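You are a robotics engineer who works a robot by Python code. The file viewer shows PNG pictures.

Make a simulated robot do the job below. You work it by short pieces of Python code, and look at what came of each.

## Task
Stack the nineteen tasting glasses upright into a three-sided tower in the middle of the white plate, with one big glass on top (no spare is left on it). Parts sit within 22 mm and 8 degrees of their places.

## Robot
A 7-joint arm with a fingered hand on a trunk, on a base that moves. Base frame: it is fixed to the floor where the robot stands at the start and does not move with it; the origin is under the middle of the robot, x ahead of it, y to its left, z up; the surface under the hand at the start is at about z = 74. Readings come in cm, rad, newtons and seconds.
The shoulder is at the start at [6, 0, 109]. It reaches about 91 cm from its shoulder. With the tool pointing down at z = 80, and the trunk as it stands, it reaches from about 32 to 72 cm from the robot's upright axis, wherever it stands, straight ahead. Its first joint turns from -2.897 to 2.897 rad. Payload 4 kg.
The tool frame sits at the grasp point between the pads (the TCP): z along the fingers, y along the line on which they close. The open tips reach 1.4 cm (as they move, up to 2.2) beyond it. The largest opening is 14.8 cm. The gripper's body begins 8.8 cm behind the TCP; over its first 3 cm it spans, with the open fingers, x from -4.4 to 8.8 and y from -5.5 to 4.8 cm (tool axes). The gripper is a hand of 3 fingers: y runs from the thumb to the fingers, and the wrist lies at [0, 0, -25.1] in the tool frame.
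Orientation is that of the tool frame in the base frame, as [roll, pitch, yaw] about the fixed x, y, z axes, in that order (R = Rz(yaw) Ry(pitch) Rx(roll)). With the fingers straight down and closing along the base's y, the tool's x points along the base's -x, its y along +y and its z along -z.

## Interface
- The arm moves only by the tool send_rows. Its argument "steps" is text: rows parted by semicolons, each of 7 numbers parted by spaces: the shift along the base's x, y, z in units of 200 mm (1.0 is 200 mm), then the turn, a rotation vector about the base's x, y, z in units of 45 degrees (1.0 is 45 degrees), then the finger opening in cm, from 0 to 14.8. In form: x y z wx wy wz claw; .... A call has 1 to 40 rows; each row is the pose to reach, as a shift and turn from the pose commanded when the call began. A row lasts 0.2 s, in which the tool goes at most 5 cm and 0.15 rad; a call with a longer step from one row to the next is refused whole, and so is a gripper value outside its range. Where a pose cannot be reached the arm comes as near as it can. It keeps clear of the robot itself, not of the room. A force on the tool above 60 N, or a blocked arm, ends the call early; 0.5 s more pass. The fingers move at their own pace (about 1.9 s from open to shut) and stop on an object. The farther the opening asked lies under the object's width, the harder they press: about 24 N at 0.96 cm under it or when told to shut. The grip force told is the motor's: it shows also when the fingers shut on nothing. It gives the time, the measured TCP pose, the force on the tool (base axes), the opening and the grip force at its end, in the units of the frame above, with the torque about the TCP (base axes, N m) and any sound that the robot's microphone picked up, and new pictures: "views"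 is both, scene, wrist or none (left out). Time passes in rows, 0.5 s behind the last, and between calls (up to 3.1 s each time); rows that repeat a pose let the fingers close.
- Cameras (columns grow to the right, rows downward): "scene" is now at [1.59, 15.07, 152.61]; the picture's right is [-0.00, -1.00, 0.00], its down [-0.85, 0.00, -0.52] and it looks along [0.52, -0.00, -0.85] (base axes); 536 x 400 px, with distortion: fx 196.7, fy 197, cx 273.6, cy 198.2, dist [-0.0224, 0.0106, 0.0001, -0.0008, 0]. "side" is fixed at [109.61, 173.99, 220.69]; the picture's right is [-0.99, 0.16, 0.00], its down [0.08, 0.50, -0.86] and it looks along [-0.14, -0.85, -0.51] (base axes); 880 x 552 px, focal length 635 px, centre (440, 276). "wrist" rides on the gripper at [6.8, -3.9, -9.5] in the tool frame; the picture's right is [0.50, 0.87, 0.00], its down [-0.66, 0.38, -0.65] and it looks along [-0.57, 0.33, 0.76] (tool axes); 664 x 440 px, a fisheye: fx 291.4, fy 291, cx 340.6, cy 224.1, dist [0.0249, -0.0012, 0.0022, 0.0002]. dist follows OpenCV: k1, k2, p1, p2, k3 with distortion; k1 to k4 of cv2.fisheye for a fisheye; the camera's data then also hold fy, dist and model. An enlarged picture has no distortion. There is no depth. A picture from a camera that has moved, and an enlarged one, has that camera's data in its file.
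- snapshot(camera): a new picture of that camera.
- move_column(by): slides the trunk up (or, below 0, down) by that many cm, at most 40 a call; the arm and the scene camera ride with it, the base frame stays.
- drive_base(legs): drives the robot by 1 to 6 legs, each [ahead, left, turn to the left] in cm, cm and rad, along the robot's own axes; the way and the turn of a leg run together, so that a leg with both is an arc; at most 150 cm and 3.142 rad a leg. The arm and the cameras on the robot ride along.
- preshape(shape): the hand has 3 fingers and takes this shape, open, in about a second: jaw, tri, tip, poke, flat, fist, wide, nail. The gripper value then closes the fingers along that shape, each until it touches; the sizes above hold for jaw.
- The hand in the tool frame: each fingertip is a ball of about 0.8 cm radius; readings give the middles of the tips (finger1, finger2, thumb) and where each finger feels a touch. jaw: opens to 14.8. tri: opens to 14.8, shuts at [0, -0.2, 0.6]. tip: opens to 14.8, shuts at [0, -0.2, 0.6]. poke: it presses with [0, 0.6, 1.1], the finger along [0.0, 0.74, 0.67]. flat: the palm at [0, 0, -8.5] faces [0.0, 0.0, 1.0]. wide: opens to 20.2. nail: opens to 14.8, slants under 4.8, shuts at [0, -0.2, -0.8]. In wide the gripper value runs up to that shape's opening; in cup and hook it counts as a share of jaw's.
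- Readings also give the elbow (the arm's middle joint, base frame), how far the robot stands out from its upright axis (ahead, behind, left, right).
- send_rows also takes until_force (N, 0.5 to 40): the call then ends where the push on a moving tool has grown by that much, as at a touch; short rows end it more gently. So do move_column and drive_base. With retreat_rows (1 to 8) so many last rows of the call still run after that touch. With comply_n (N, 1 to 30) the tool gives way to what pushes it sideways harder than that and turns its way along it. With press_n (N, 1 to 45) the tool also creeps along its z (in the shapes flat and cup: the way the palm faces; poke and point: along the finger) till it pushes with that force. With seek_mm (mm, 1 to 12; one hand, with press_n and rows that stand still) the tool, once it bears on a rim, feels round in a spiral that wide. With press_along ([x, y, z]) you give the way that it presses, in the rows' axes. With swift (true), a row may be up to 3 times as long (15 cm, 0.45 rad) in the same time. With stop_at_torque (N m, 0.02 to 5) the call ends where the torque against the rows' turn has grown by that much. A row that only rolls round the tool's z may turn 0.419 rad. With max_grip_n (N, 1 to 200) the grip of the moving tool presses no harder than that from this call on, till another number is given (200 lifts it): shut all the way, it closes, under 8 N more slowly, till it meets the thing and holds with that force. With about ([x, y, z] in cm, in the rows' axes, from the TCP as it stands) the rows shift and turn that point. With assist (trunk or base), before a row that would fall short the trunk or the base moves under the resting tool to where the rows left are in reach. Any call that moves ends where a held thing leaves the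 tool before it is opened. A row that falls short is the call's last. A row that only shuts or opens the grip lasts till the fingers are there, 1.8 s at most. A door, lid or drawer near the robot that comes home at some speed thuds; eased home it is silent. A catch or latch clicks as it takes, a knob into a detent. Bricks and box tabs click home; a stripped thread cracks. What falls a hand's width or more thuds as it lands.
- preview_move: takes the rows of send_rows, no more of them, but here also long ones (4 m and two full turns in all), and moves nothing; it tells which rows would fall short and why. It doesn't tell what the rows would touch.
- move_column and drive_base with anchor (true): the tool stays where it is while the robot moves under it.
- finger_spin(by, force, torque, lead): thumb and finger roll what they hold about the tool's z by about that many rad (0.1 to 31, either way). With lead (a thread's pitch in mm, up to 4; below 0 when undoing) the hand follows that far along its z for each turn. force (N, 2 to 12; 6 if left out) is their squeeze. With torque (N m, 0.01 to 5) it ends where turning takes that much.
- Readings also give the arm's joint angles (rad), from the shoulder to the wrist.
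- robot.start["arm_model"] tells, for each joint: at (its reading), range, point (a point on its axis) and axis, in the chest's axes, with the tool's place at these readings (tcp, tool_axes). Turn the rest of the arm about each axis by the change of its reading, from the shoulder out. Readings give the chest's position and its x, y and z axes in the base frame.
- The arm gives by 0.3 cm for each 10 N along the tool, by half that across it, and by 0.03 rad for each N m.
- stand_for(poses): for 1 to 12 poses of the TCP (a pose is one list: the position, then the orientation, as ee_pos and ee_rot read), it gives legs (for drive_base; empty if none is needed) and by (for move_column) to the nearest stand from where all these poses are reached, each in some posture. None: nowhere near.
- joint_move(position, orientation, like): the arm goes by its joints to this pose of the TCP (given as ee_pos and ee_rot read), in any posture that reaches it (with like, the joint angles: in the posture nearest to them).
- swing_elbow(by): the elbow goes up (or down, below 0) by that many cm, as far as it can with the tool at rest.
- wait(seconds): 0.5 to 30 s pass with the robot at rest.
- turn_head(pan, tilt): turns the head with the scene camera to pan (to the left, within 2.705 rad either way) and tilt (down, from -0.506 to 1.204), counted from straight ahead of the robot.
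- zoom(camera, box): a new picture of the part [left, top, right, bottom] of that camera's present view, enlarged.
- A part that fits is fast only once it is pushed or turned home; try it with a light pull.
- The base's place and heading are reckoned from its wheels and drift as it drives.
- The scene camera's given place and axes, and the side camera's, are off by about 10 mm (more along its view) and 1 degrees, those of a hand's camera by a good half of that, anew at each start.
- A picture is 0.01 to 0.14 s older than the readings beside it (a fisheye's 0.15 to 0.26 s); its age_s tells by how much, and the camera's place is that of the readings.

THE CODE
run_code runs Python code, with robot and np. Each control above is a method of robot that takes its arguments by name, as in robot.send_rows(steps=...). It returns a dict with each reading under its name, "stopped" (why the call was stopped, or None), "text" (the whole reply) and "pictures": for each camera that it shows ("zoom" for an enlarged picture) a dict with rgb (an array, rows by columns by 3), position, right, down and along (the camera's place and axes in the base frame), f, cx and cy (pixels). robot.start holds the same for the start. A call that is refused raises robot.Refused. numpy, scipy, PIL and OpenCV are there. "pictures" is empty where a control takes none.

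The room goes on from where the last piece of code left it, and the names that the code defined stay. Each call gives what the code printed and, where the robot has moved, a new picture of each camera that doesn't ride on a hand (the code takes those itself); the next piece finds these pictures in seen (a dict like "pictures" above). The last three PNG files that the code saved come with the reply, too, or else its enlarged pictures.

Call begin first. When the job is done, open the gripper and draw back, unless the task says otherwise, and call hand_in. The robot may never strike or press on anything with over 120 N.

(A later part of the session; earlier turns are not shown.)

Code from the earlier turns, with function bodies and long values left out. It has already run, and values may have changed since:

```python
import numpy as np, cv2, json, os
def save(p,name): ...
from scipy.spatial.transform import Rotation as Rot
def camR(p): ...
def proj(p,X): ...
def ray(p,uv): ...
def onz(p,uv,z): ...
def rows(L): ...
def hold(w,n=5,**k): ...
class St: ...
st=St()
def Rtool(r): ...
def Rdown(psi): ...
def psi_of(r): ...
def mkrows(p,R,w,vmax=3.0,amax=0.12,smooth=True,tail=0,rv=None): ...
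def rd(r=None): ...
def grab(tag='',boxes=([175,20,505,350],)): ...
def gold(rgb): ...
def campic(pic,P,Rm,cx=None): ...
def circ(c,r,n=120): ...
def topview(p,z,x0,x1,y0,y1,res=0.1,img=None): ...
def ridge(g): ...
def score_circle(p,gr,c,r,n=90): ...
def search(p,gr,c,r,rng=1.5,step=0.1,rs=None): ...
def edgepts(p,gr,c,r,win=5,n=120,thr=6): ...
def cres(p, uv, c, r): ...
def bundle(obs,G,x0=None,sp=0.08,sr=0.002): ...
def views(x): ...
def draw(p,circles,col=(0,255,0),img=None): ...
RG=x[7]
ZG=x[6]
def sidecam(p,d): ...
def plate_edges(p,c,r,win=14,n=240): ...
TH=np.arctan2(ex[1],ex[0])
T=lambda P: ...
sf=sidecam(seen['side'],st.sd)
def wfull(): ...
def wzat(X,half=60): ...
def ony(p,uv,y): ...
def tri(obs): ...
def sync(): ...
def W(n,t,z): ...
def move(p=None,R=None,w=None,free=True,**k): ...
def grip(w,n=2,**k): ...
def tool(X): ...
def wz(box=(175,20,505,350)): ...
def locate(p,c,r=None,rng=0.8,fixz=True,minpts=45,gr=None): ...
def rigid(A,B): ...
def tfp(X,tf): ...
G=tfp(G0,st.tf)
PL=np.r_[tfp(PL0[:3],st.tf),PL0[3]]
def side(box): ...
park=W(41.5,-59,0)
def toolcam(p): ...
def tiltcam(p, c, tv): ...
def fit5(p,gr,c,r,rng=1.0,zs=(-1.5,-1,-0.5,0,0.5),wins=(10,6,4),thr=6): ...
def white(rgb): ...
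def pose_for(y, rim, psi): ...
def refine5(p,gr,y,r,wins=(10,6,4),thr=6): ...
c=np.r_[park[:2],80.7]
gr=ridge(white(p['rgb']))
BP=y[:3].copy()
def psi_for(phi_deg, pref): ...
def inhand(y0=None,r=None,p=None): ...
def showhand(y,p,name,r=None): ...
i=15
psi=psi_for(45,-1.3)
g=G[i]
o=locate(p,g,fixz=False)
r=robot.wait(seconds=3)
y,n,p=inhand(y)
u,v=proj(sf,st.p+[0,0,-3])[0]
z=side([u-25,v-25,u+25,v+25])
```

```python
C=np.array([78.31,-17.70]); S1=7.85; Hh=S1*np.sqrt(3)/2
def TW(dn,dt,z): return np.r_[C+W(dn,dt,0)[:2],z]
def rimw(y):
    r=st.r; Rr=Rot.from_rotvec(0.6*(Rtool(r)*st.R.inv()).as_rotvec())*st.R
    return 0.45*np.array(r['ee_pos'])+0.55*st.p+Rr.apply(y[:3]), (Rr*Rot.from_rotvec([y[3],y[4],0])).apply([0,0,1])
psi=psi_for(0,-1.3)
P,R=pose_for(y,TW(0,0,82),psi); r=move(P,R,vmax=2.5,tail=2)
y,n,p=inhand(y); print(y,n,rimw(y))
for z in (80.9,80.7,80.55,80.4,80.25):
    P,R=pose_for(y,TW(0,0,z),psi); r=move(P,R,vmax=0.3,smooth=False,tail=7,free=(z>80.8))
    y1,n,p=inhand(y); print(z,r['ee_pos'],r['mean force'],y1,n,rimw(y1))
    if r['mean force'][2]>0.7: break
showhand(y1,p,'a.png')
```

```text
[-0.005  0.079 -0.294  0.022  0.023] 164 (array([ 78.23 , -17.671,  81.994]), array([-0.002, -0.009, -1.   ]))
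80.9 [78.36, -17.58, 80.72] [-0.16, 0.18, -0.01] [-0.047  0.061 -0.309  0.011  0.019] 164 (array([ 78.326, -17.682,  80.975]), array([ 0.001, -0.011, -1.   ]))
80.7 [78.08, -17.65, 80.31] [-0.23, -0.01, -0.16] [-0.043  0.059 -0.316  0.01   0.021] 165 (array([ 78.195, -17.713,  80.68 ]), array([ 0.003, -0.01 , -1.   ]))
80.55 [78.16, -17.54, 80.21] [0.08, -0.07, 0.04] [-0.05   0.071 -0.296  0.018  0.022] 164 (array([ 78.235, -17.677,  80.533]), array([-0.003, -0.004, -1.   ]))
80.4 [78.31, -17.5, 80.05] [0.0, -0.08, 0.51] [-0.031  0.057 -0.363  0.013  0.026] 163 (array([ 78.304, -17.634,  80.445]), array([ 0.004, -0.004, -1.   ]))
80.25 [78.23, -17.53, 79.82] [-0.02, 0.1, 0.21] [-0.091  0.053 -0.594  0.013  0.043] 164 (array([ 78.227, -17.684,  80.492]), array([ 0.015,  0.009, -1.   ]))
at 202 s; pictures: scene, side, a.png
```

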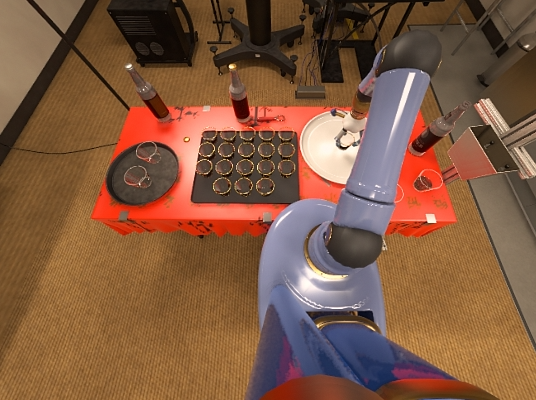

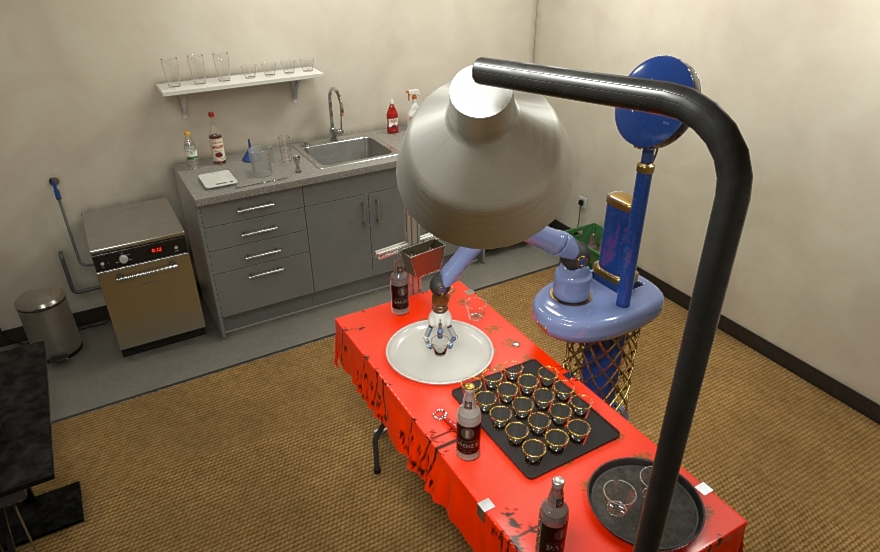

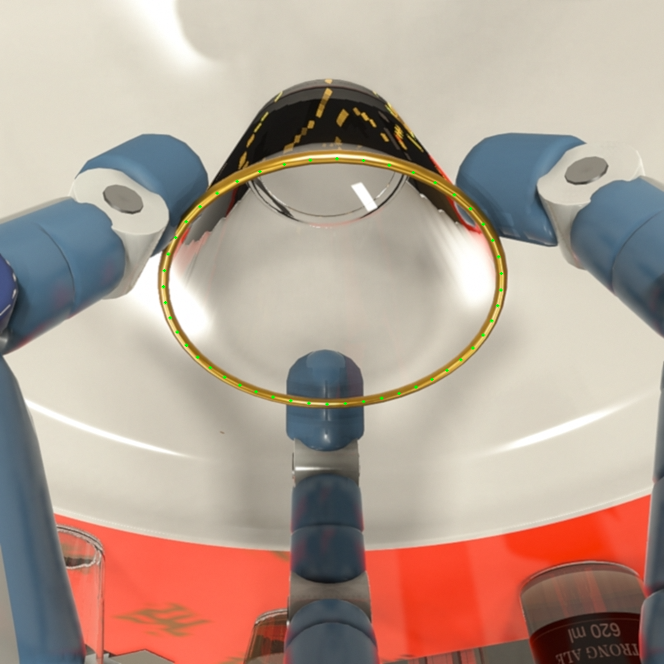

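```python
Z1=80.47
r=grip(7.7,3); print(r['width'],r['fingertips'],r.get('touch'))
y2,n,p=inhand(y1); print(y2,n,rimw(y2))
r=move(st.p+[0,0,2.5],vmax=0.7,tail=1,free=False); print(r.get('touch'))
r=move(st.p+[0,0,7],Rdown(psi),vmax=2.5,tail=2)
p=wz(); o=locate(p,TW(0,0,Z1),fixz=False); print(o, locate(p,TW(0,0,Z1)))
yy,n=refine5(p,p['gr'],np.r_[o[0],0,0],RG); print(yy,n)
save(draw(p,[(o[0],RG)]),'a.png')
f=wfull(); print('fisheye',locate(f,TW(0,0,Z1),fixz=False),locate(f,TW(0,0,Z1)))
save(cv2.resize(draw(f,[(o[0],RG)]+[(a,RG) for a in G[:15]]),None,fx=1.6,fy=1.6,interpolation=cv2.INTER_CUBIC),'b.png')
```

```text
7.57 [[4.03, 2.23, 0.62], [-4.04, 2.29, 0.64], [0.03, -4.63, 0.59]] None
[-0.036  0.058 -0.611  0.02   0.032] 156 (array([ 78.271, -17.644,  80.507]), array([ 0.002,  0.005, -1.   ]))
None
(array([ 78.183, -17.592,  80.557]), 120) (array([ 78.181, -17.625,  80.47 ]), 120)
[ 78.184 -17.591  80.563   0.002   0.002] 180
fisheye (array([ 78.155, -17.592,  80.518]), 117) (array([ 78.153, -17.611,  80.47 ]), 118)
at 207 s; pictures: scene, side, a.png, b.png
```

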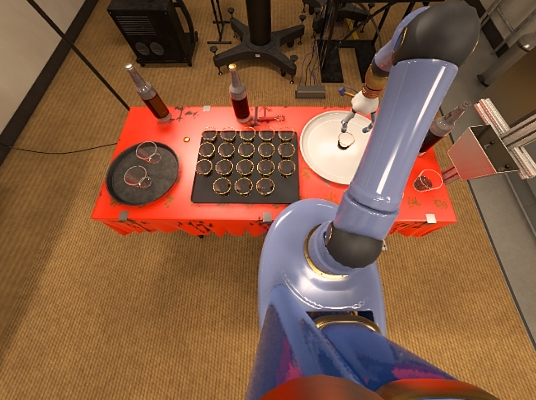

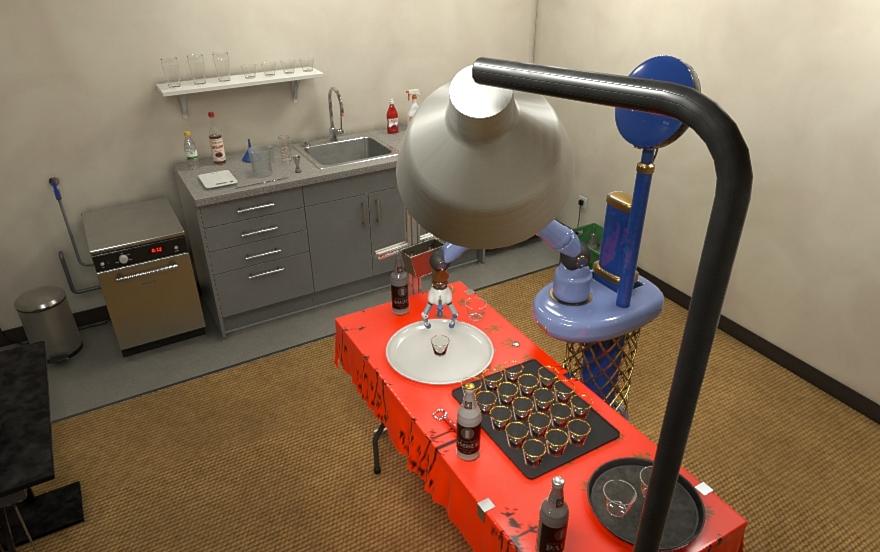

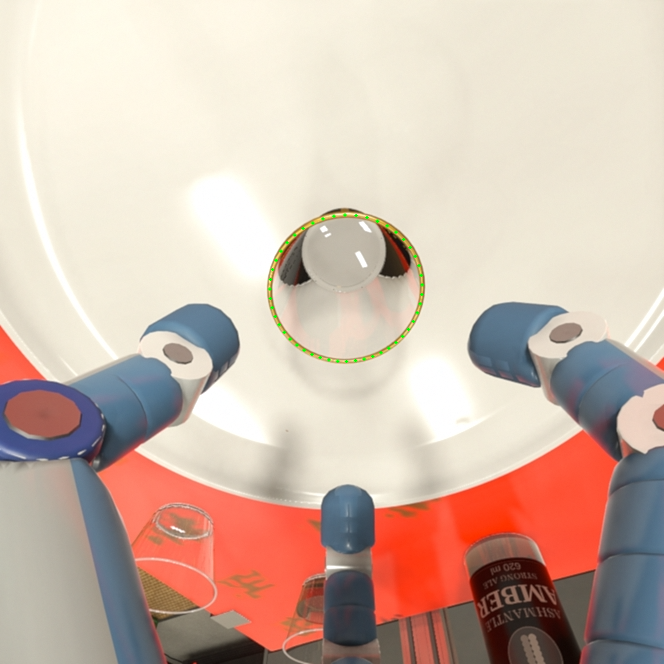

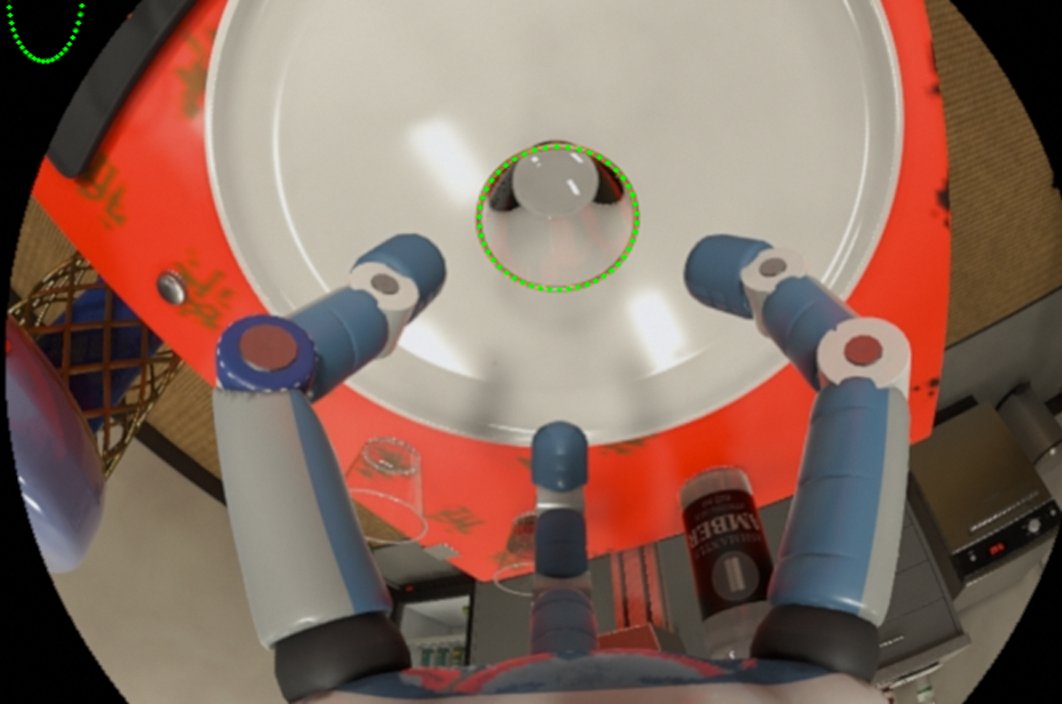

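```python
C=np.array([78.23,-17.64]); Z1=80.49; S1=7.75
tower=[TW(0,0,Z1)]; onmat=[i for i in range(19) if i!=15]
class Halt(Exception): pass
def ok(r):
    if r['stopped']: raise Halt(r['stopped'])
    return r
def mv(p,R=None,**k):
    r=ok(move(p,R,**k))
    if np.linalg.norm(np.array(r['ee_pos'])-p)>0.6: raise Halt('fell short')
    return r
def rim_tool(c0,r=None):
    p=wz((215,105,485,375)); q=toolcam(p); gr=ridge(gold(p['rgb']))
    o=search(q,gr,c0,r or RG,rng=0.7,step=0.07); y,n=refine5(q,gr,np.r_[o[1],0,0],r or RG,wins=(10,7,6))
    return y,n,p
def pick(i,phi=45,zt=89.5,pref=-1.3):
    g=G[i]; psi=psi_for(phi,pref)
    if st.p[2]<zt-0.3: mv([st.p[0],st.p[1],zt],vmax=3)
    mv([g[0],g[1],max(zt,89)],Rdown(psi),w=8.4,vmax=4.5,tail=1)
    mv([g[0],g[1],ZG+2.2],vmax=3,tail=2)
    y,n,p=rim_tool([0,0,2.2])
    if n<100 or np.hypot(y[0],y[1])>0.7: save(p,'err.png'); raise Halt('rim not found %s %s'%(y,n))
    mv(st.p+st.R.apply([y[0],y[1],y[2]+0.1]),vmax=1.0,tail=2)
    y,n,p=rim_tool([0,0,-0.1])
    if n>100 and (np.hypot(y[0],y[1])>0.1 or abs(y[2]+0.1)>0.12):
        mv(st.p+st.R.apply([y[0],y[1],y[2]+0.1]),vmax=1.0,tail=2); y,n,p=rim_tool([0,0,-0.1])
    pre=y[:3].copy()
    r=ok(grip(5.0,4,max_grip_n=2))
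    if not(5.9<r['width']<6.9): raise Halt('width %s'%r['width'])
    mv(st.p+[0,0,1.2],vmax=0.8,free=False)
    r=mv([st.p[0],st.p[1],zt],vmax=2.5,tail=1)
    onmat.remove(i)
    y,n,p=inhand(np.r_[0,0,-0.15,0,0])
    print('pick',i,'pre',pre,'held',y,n,'w',r['width'],'gf',r['gripper_force'])
    if n<100 or np.hypot(y[3],y[4])>0.15: showhand(y,p,'err.png'); raise Halt('bad hold')
    return y
def measure(p,rims,rng=0.5,minpts=50):
    out={}
    for k,c in enumerate(rims):
        o=locate(p,c,rng=rng,minpts=minpts)
        if o: out[k]=o
    return out
def poserr(rims,minpts=50):
    # how far known rims appear from their mapped places (= minus the hand's true offset)
    f=wfull(); m=measure(f,rims,minpts=minpts)
    if not m: return None,f,m
    D=np.array([m[k][0][:2]-rims[k][:2] for k in m]); w=np.array([m[k][1]**2/np.linalg.norm(rims[k]-f['position'])**2 for k in m],float)
    med=np.median(D,0); good=np.linalg.norm(D-med,axis=1)<0.2
    if not good.any(): return None,f,m
    return (D[good]*w[good,None]).sum(0)/w[good].sum(),f,m
def place(y,tg,phi,zt=89.5,pref=-1.3,wopen=7.3,refs=None,release=True):
    psi=psi_for(phi,pref); refs=tower if refs is None else refs
    P,R=pose_for(y,[tg[0],tg[1],zt],psi); mv(P,R,vmax=3,tail=1)
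    corr=np.zeros(2)
    for h,v in ((3.0,2.0),(0.9,1.0)):
        y,n,p=inhand(y)
        if n<100 or np.hypot(y[3],y[4])>0.15: showhand(y,p,'err.png'); raise Halt('bad hold')
        P,R=pose_for(y,np.r_[tg[:2]+corr,tg[2]+h],psi); mv(P,R,vmax=v,tail=2)
        y,n,p=inhand(y); e,f,m=poserr(refs)
        cur=f['P']+f['Rm']@y[:3]
        if e is None: e=np.zeros(2)
        if np.linalg.norm(e)>0.4: save(f,'err.png'); raise Halt('map off %s'%e)
        off=cur[:2]-e-tg[:2]      # held rim relative to its place
        corr=(st.p+st.R.apply(y[:3]))[:2]-off-tg[:2]
        print('  h',h,'off',off,'e',e,{k:m[k][1] for k in m},'y',y)
    P,R=pose_for(y,np.r_[tg[:2]+corr,tg[2]-0.08],psi); r=mv(P,R,vmax=0.35,tail=4,free=False)
    y1,n,p=inhand(y); e,f,m=poserr(refs); e=np.zeros(2) if e is None else e
    cur=f['P']+f['Rm']@y1[:3]
    print('  down: off',cur[:2]-e-tg[:2],'rim z %.2f'%cur[2],'slid %.2f'%(y[2]-y1[2]),'F',r.get('mean force'),'touch',r.get('touch'))
    st.y=y1; st.psi=psi; st.tg=np.array(tg); st.f=f
    if release: letgo(wopen)
def letgo(wopen=7.3,up=9.0):
    r=ok(grip(wopen,3)); t=r.get('touch')
    y2,n,p=inhand(st.y); print('  open',r['width'],'touch',t,'y',y2)
    d=st.R.apply([y2[0],y2[1],0]); d[2]=0
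    if n<100 or np.linalg.norm(d)>0.4: d=np.zeros(3)
    r=mv(st.p+d+[0,0,0.25],vmax=0.3,free=False)
    r=mv(st.p+[0,0,1.5],vmax=0.5,free=False)
    r=mv([st.tg[0],st.tg[1],st.tg[2]+up],Rdown(st.psi),w=10,vmax=2.5,tail=2)
    tower.append(st.tg.copy()); check()
def check(layer=None,name='a.png'):
    p=wz((120,0,560,400)); z=tower[-1][2]
    idx=[k for k in range(len(tower)) if abs(tower[k][2]-z)<1 or True]
    m=measure(p,tower,rng=0.8,minpts=60); new=len(tower)-1
    old=[k for k in m if k!=new]
    e=np.median([m[k][0][:2]-tower[k][:2] for k in old],0) if old else np.zeros(2)
    print('  check e',e,{k:tuple(np.round(m[k][0][:2]-e-tower[k][:2],2).tolist()) for k in m})
    if new not in m: save(p,name); raise Halt('new glass not seen')
    yy,n=refine5(p,p['gr'],np.r_[m[new][0],0,0],RG,wins=(5,4)); print('  new rim z %.2f tilt deg'%yy[2],np.degrees(yy[3:]),n)
    tower[new][:2]=m[new][0][:2]-e
    save(draw(p,[(np.r_[c[:2]+e,c[2]],RG) for c in tower if abs(c[2]-z)<1]),name)
def polar(rad,deg,z): return TW(rad*np.cos(np.radians(deg)),rad*np.sin(np.radians(deg)),z)
y=pick(16)
place(y,polar(S1,330,Z1),90)
```

```text
pick 16 pre [ 0.125 -0.036 -0.156] held [ 0.011  0.06  -0.26   0.011  0.024] 146 w 6.42 gf 2.1
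Traceback (most recent call last):
  File "code35", line 94, in <module>
    place(y,polar(S1,330,Z1),90)
    ~~~~~^^^^^^^^^^^^^^^^^^^^^^^
  File "code35", line 60, in place
    cur=f['P']+f['Rm']@y[:3]
        ~^^^^^
KeyError: 'P'
at 225 s; pictures: scene, side, 219_zoom.png, 221_zoom.png, 223_zoom.png
```

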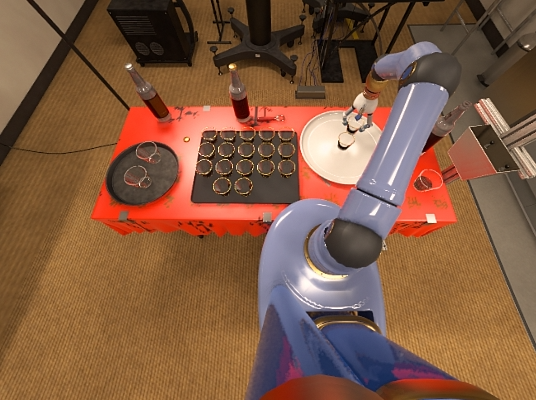

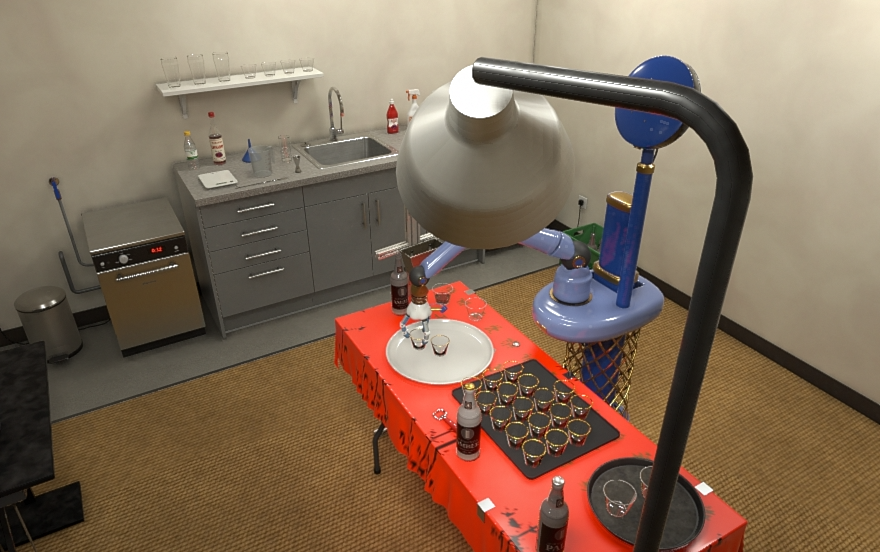

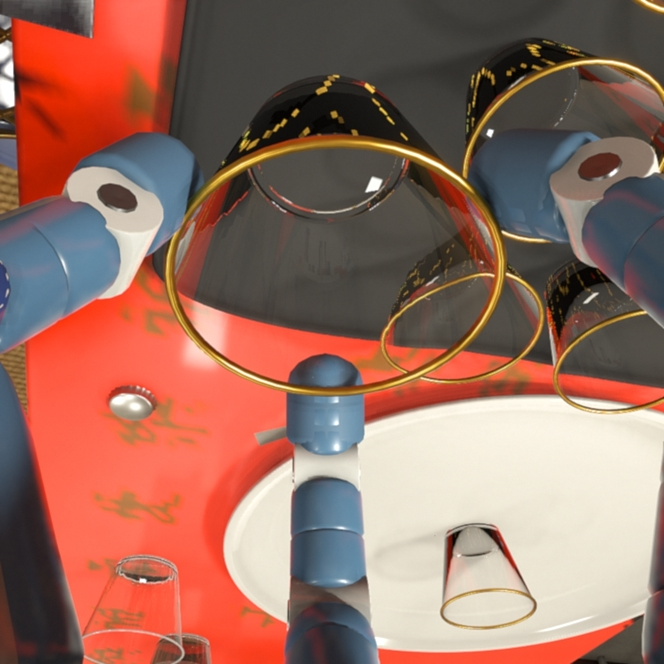

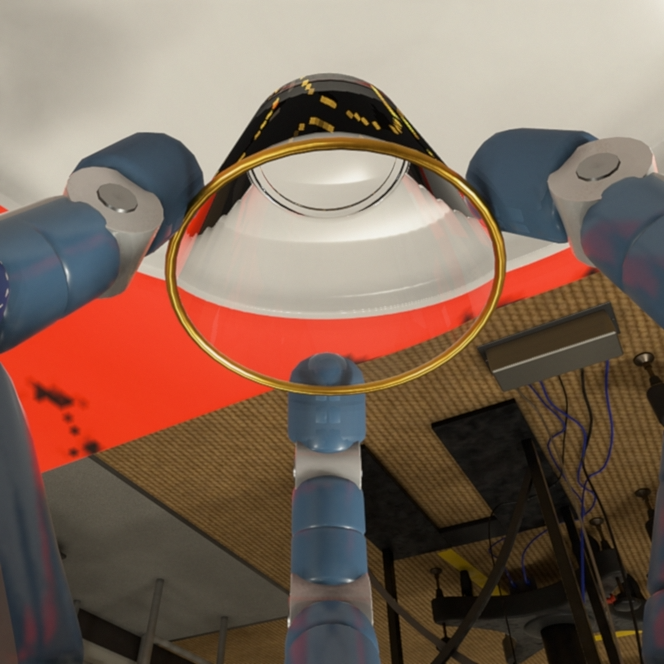

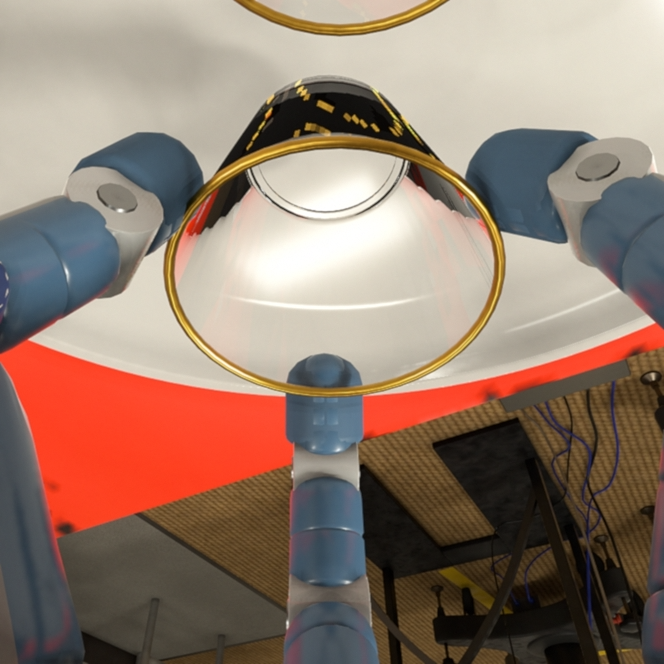

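```python
def wfull():
    r=st.r; z=robot.snapshot(camera='wrist')['pictures']['wrist']
    Rm=(Rot.from_rotvec(0.6*(Rtool(r)*st.R.inv()).as_rotvec())*st.R).as_matrix(); P=0.45*np.array(r['ee_pos'])+0.55*st.p
    q=campic(z,P,Rm); q['P']=P; q['Rm']=Rm; return q
place(y,polar(S1,330,Z1),90,zt=84)
save(draw(st.f,[(c,RG) for c in tower]),'b.png')
```

```text
h 3.0 off [ 0.113 -0.085] e [-0.098  0.102] {0: 72} y [ 0.016  0.063 -0.233  0.007  0.016]
  h 0.9 off [-0.129 -0.059] e [0.014 0.129] {0: 69} y [ 0.005  0.058 -0.23   0.01   0.025]
  down: off [0.031 0.109] rim z 80.45 slid 0.04 F [-0.29, -0.21, 1.18] touch [[2.97, 1.62, 0.5], [-2.9, 1.58, 0.46], [-0.03, -3.28, 0.4]]
  open 7.26 touch None y [ 0.042  0.044 -0.324  0.012  0.019]
  check e [-0.002  0.179] {0: (0.0, 0.0), 1: (0.05, 0.07)}
  new rim z 80.52 tilt deg [0.027 0.228] 180
at 235 s; pictures: scene, side, a.png, b.png
```

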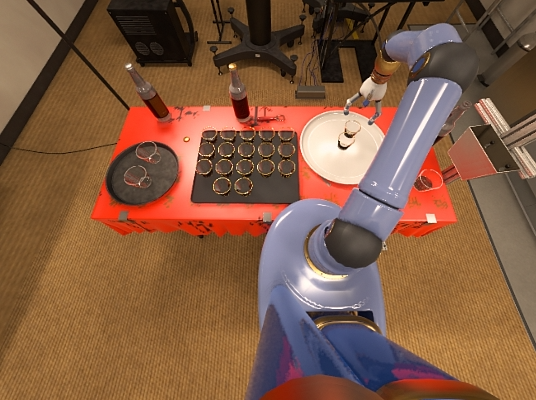

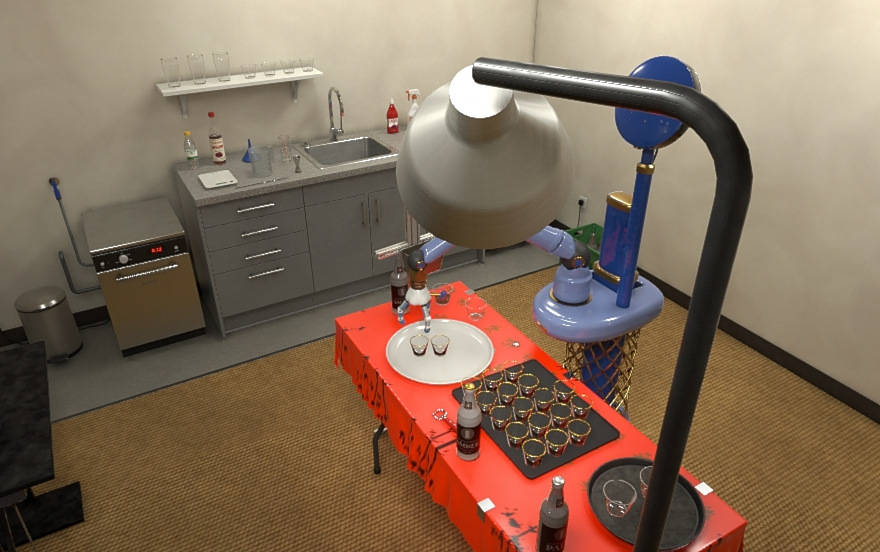

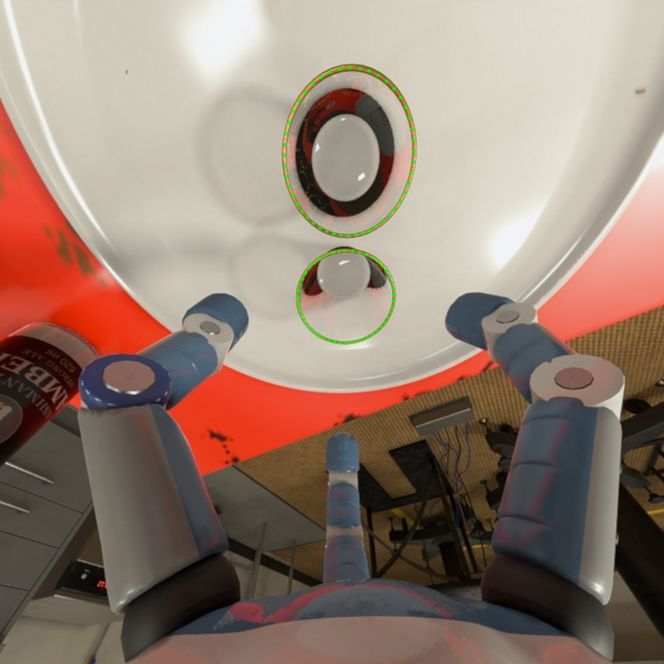

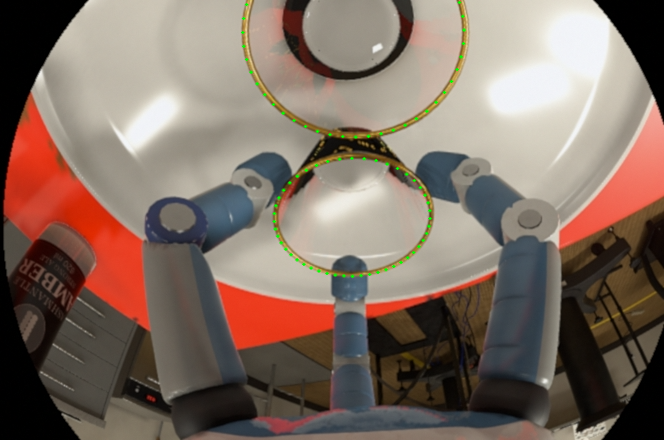

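```python
y=pick(10)
place(y,polar(S1,30,Z1),0,pref=-0.2)
save(draw(st.f,[(c,RG) for c in tower]),'b.png')
```

```text
pick 10 pre [ 0.058 -0.063 -0.193] held [-0.027 -0.013 -0.237 -0.014  0.01 ] 149 w 6.38 gf 2.1
  h 3.0 off [ 0.154 -0.102] e [-0.049  0.057] {0: 89, 1: 76} y [-0.052  0.007 -0.15  -0.031  0.004]
  h 0.9 off [-0.087 -0.024] e [-0.099  0.149] {0: 91, 1: 81} y [-0.052  0.005 -0.155 -0.03   0.005]
  down: off [-0.086 -0.036] rim z 80.44 slid 0.05 F [0.46, -0.26, 0.52] touch [[2.79, 1.56, 0.39], [-2.81, 1.62, 0.41], [-0.06, -3.31, 0.53]]
  open 7.16 touch None y [-0.033 -0.067 -0.253 -0.047  0.   ]
  check e [-0.117  0.201] {0: (0.01, -0.03), 1: (-0.01, 0.03), 2: (-0.15, -0.08)}
  new rim z 80.43 tilt deg [ 0.1   -0.075] 180
at 259 s; pictures: scene, side, a.png, b.png
```

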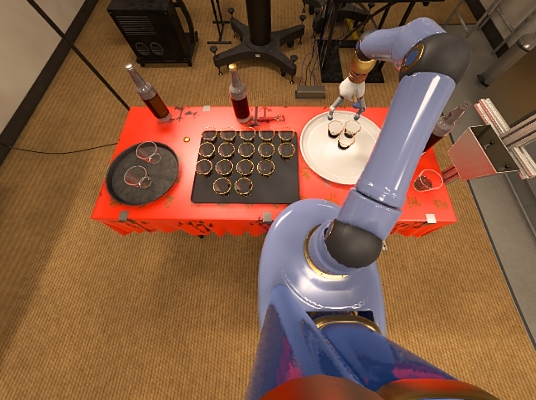

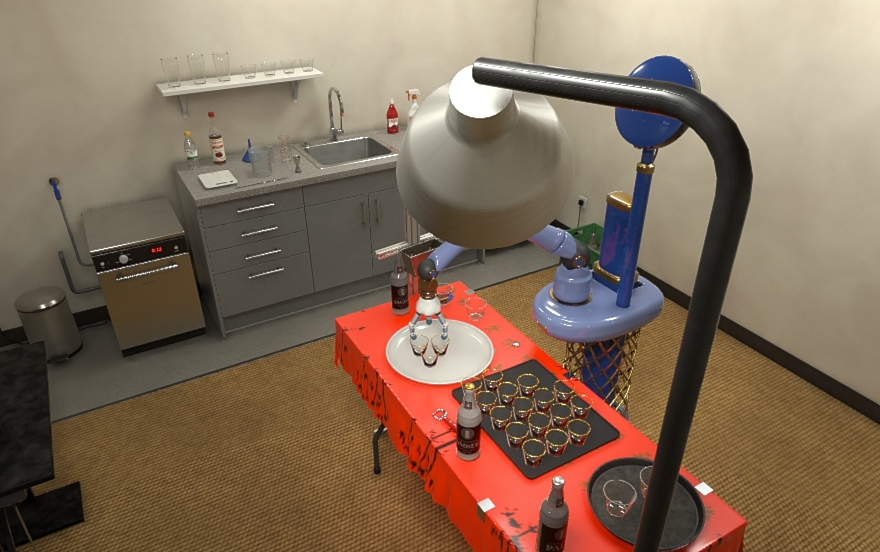

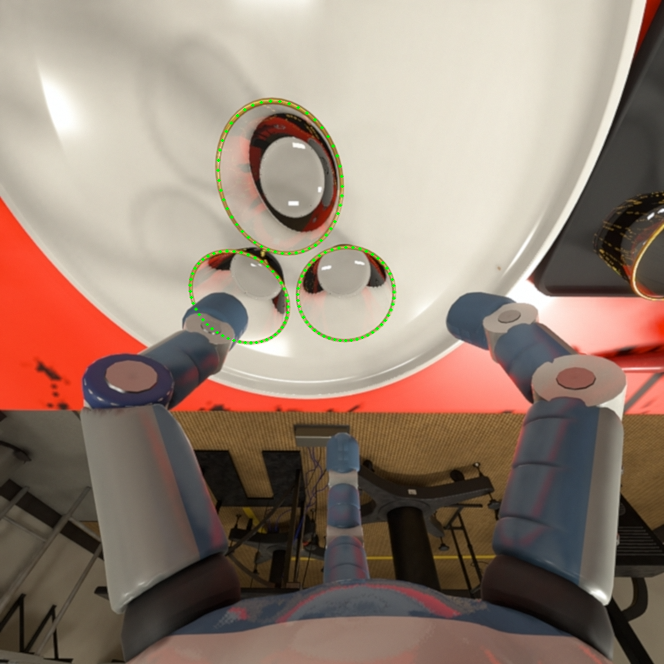

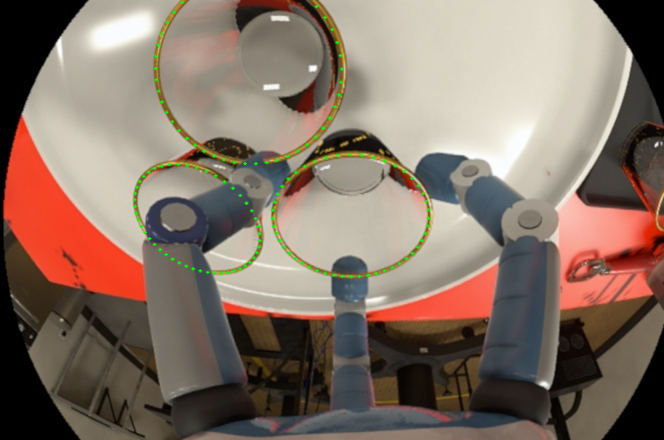

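```python
y=pick(17); place(y,polar(S1,90,Z1),60,pref=-3.3)
y=pick(11); place(y,polar(S1,150,Z1),0,pref=-2.25)
```

```text
pick 17 pre [ 0.045  0.007 -0.118] held [-0.02   0.057 -0.116  0.024 -0.006] 147 w 6.41 gf 1.9
  h 3.0 off [-0.119  0.022] e [0.025 0.006] {0: 84, 1: 120, 2: 93} y [-0.022  0.092 -0.098  0.03  -0.007]
  h 0.9 off [0.145 0.096] e [-0.046 -0.01 ] {0: 80, 1: 111, 2: 87} y [-0.024  0.092 -0.094  0.03  -0.007]
  down: off [-0.004 -0.066] rim z 80.49 slid 0.02 F [-0.11, 0.1, 0.39] touch [[2.84, 1.67, 0.35], [-2.91, 1.76, 0.36], [-0.04, -3.36, 0.51]]
  open 7.23 touch None y [ 0.008  0.087 -0.157  0.037 -0.007]
  check e [-0.186  0.075] {0: (-0.04, -0.12), 1: (0.0, 0.0), 2: (0.34, 0.06), 3: (0.11, -0.06)}
  new rim z 80.47 tilt deg [-0.101  0.329] 180
pick 11 pre [ 0.044  0.015 -0.119] held [-0.035  0.059 -0.227  0.002  0.003] 147 w 6.41 gf 1.6
  h 3.0 off [ 0.119 -0.097] e [-0.159  0.077] {0: 81, 1: 94, 2: 120, 3: 90} y [-0.029  0.086 -0.205  0.005 -0.   ]
  h 0.9 off [ 0.02  -0.035] e [-0.14   0.148] {0: 77, 1: 105, 2: 97, 3: 75} y [-0.029  0.084 -0.203  0.004 -0.001]
  down: off [-0.085 -0.008] rim z 80.47 slid 0.04 F [-0.1, -0.28, 0.72] touch [[2.92, 1.69, 0.38], [-2.92, 1.7, 0.37], [-0.02, -3.33, 0.33]]
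  open 7.24 touch None y [-0.037  0.065 -0.265  0.007  0.006]
  check e [-0.02   0.138] {0: (-0.1, -0.15), 1: (-0.08, -0.02), 2: (0.3, 0.02), 3: (0.08, 0.22), 4: (-0.17, 0.04)}
  new rim z 80.45 tilt deg [-0.049  0.347] 180
at 308 s; pictures: scene, side, a.png
```

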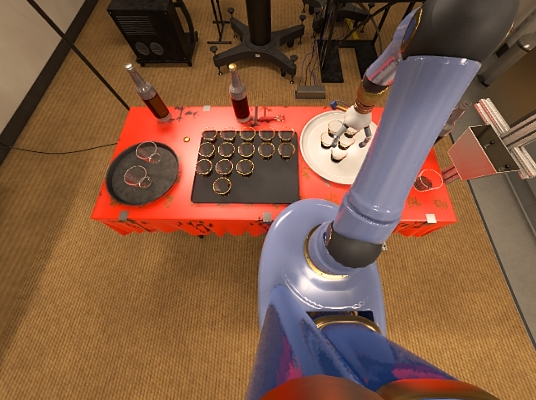

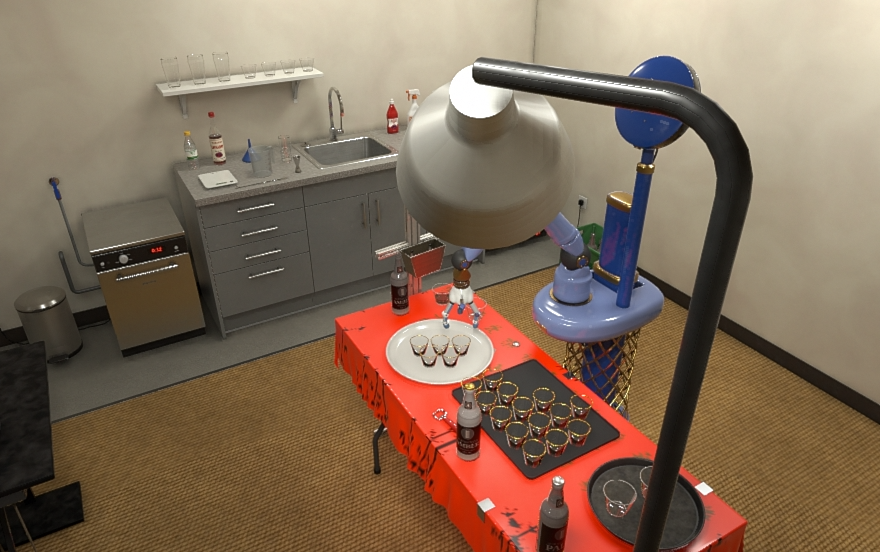

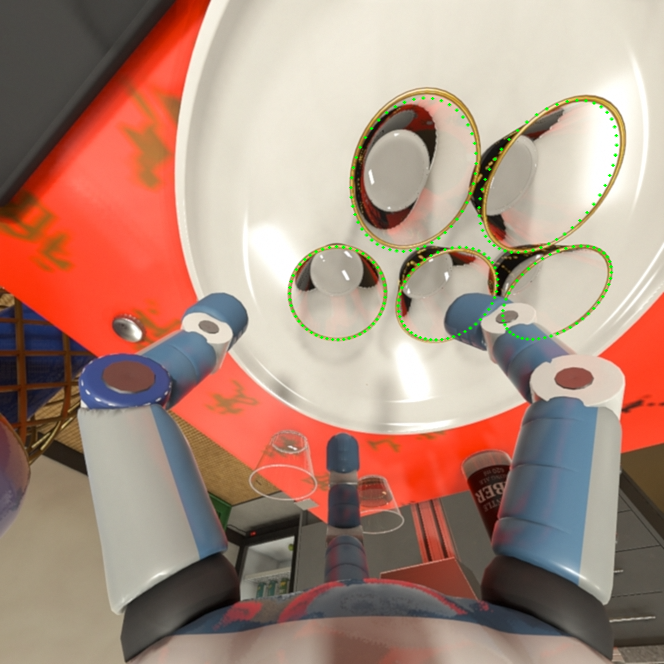

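```python
def survey(poses,idx=None,w=14,name='a.png',rng=0.8):
    idx=list(range(len(tower))) if idx is None else idx
    obs=[];pics=[]
    for (dn,dt,z,a) in poses:
        mv(TW(dn,dt,z),Rdown(a),w=w,vmax=3.5,tail=2); p=wz((130,0,550,380)); pics.append(p)
        for k in idx:
            o=locate(p,tower[k],rng=rng,minpts=55)
            if o: obs.append((len(pics)-1,k,o[0][:2],o[1]))
    nv=len(pics); A=[];b=[]
    for v,k,c,n in obs:
        row=np.zeros(len(idx)+nv); wgt=(n/120)**2/0.03; row[idx.index(k)]=wgt; row[len(idx)+v]=wgt; A.append(row); b.append(c*wgt)
    for v in range(nv):
        row=np.zeros(len(idx)+nv); row[len(idx)+v]=1/0.08; A.append(row); b.append(np.zeros(2))
    for j,k in enumerate(idx):
        row=np.zeros(len(idx)+nv); row[j]=1/1.0; A.append(row); b.append(tower[k][:2]/1.0)
    X=np.linalg.lstsq(np.array(A),np.array(b),rcond=None)[0]
    for j,k in enumerate(idx):
        d=X[j]-tower[k][:2]; tower[k][:2]=X[j]
        print(k,'moved',d,'at',T(X[j]-C)[0],'views',sum(o[1]==k for o in obs))
    save(draw(pics[-1],[(np.r_[tower[k][:2]+X[-1],tower[k][2]],RG) for k in idx]),name); return pics
def dists(idx=None):
    idx=list(range(len(tower))) if idx is None else idx
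    print({(a,b):round(float(np.linalg.norm(tower[a][:2]-tower[b][:2])),2) for a in idx for b in idx if a<b and abs(tower[a][2]-tower[b][2])<1 and np.linalg.norm(tower[a][:2]-tower[b][:2])<10})
pp=survey([(0,0,95,-2.25),(0,2,95,-0.6),(2,2,95,-1.5)]); dists()
```

```text
0 moved [-0.116 -0.089] at [-0.14  -0.041] views 3
1 moved [-0.088  0.063] at [ 6.719 -3.735] views 3
2 moved [0.249 0.107] at [6.816 3.862] views 3
3 moved [0.019 0.301] at [0.208 7.931] views 3
4 moved [-0.036  0.06 ] at [-6.869  4.042] views 3
{(0, 1): 7.79, (0, 2): 7.98, (0, 3): 7.98, (0, 4): 7.87, (1, 2): 7.6, (2, 3): 7.76, (3, 4): 8.08}
at 316 s; pictures: scene, side, a.png
```

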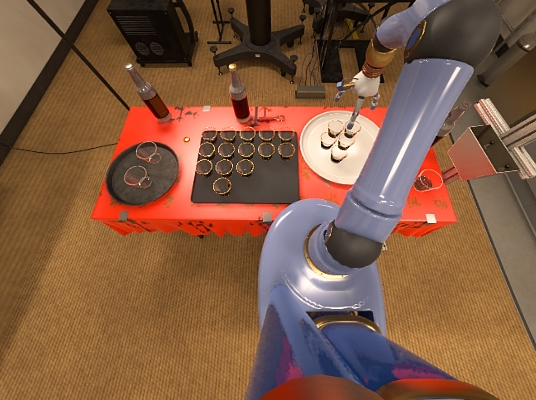

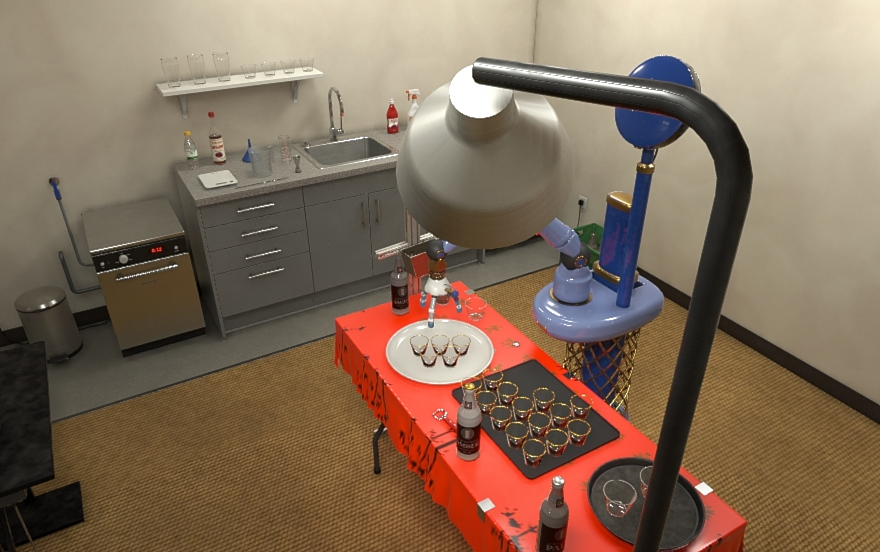

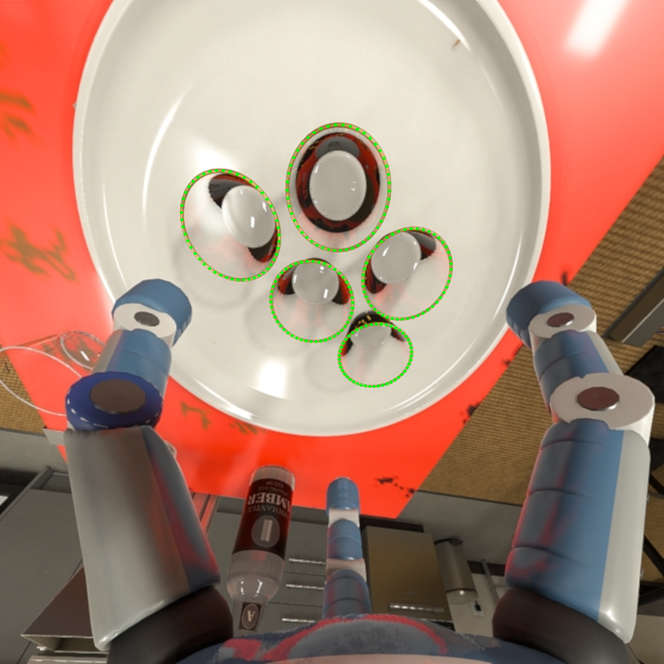

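```python
def nb(tag):
    f=wfull(); near=[k for k,c in enumerate(tower) if abs(c[2]-st.tg[2])<1 and np.linalg.norm(c[:2]-st.tg[:2])<17]
    m={k:locate(f,tower[k],rng=0.6,minpts=45) for k in near}; m={k:v for k,v in m.items() if v}
    if not m: return
    e=np.median([m[k][0][:2]-tower[k][:2] for k in m],0)
    print('   ',tag,{k:tuple(np.round(m[k][0][:2]-e-tower[k][:2],2).tolist()) for k in m})
def letgo(wopen=7.3,up=9.0):
    nb('down')
    r=ok(grip(wopen,3)); t=r.get('touch')
    y2,n,p=inhand(st.y); print('  open',r['width'],'touch',t,'y',y2); nb('open')
    d=st.R.apply([y2[0],y2[1],0]); d[2]=0
    if n<100 or np.linalg.norm(d)>0.4: d=np.zeros(3)
    r=mv(st.p+d*0.7+[0,0,0.3],vmax=0.3,free=False)
    r=mv(st.p+[0,0,3.0],vmax=0.8,tail=1,free=False); nb('lifted')
    r=mv([st.tg[0],st.tg[1],st.tg[2]+up],Rdown(st.psi),w=10,vmax=2.5,tail=2)
    tower.append(st.tg.copy()); check()
y=pick(5); place(y,TW(-6.92,-3.9,Z1),60,pref=-1.2)
```

```text
pick 5 pre [ 0.076  0.01  -0.112] held [-0.003  0.091 -0.558 -0.003 -0.009] 156 w 6.15 gf 2.3
  h 3.0 off [-0.022 -0.029] e [-0.041 -0.002] {0: 81, 1: 63, 2: 97, 3: 120, 4: 86} y [ 0.006  0.044 -0.545 -0.01   0.004]
  h 0.9 off [ 0.024 -0.011] e [-0.002  0.035] {0: 84, 2: 116, 3: 85, 4: 76} y [ 0.009  0.043 -0.547 -0.01   0.004]
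  down: off [-0.042 -0.099] rim z 80.46 slid 0.01 F [0.16, -0.05, 0.06] touch [[2.8, 1.67, 0.38], [-2.81, 1.57, 0.38], [0.01, -3.16, 0.55]]
    down {0: (0.03, 0.02), 1: (-0.03, -0.05), 2: (0.02, -0.02), 3: (0.0, 0.0), 4: (-0.11, 0.1)}
  open 7.26 touch None y [ 0.056 -0.011 -0.632 -0.014  0.006]
    open {0: (0.13, 0.11), 1: (-0.02, -0.05), 2: (0.03, -0.02), 3: (0.0, 0.0), 4: (-0.19, 0.23)}
    lifted {0: (0.1, 0.03), 1: (0.0, -0.17), 2: (0.02, -0.01), 3: (-0.05, 0.0), 4: (-0.27, 0.17)}
  check e [0.09  0.084] {0: (0.13, 0.1), 1: (-0.03, -0.04), 2: (0.0, -0.01), 3: (0.01, 0.0), 4: (-0.22, 0.24), 5: (-0.14, -0.07)}
  new rim z 80.49 tilt deg [ 0.021 -0.086] 180
at 340 s; pictures: scene, side, a.png
```

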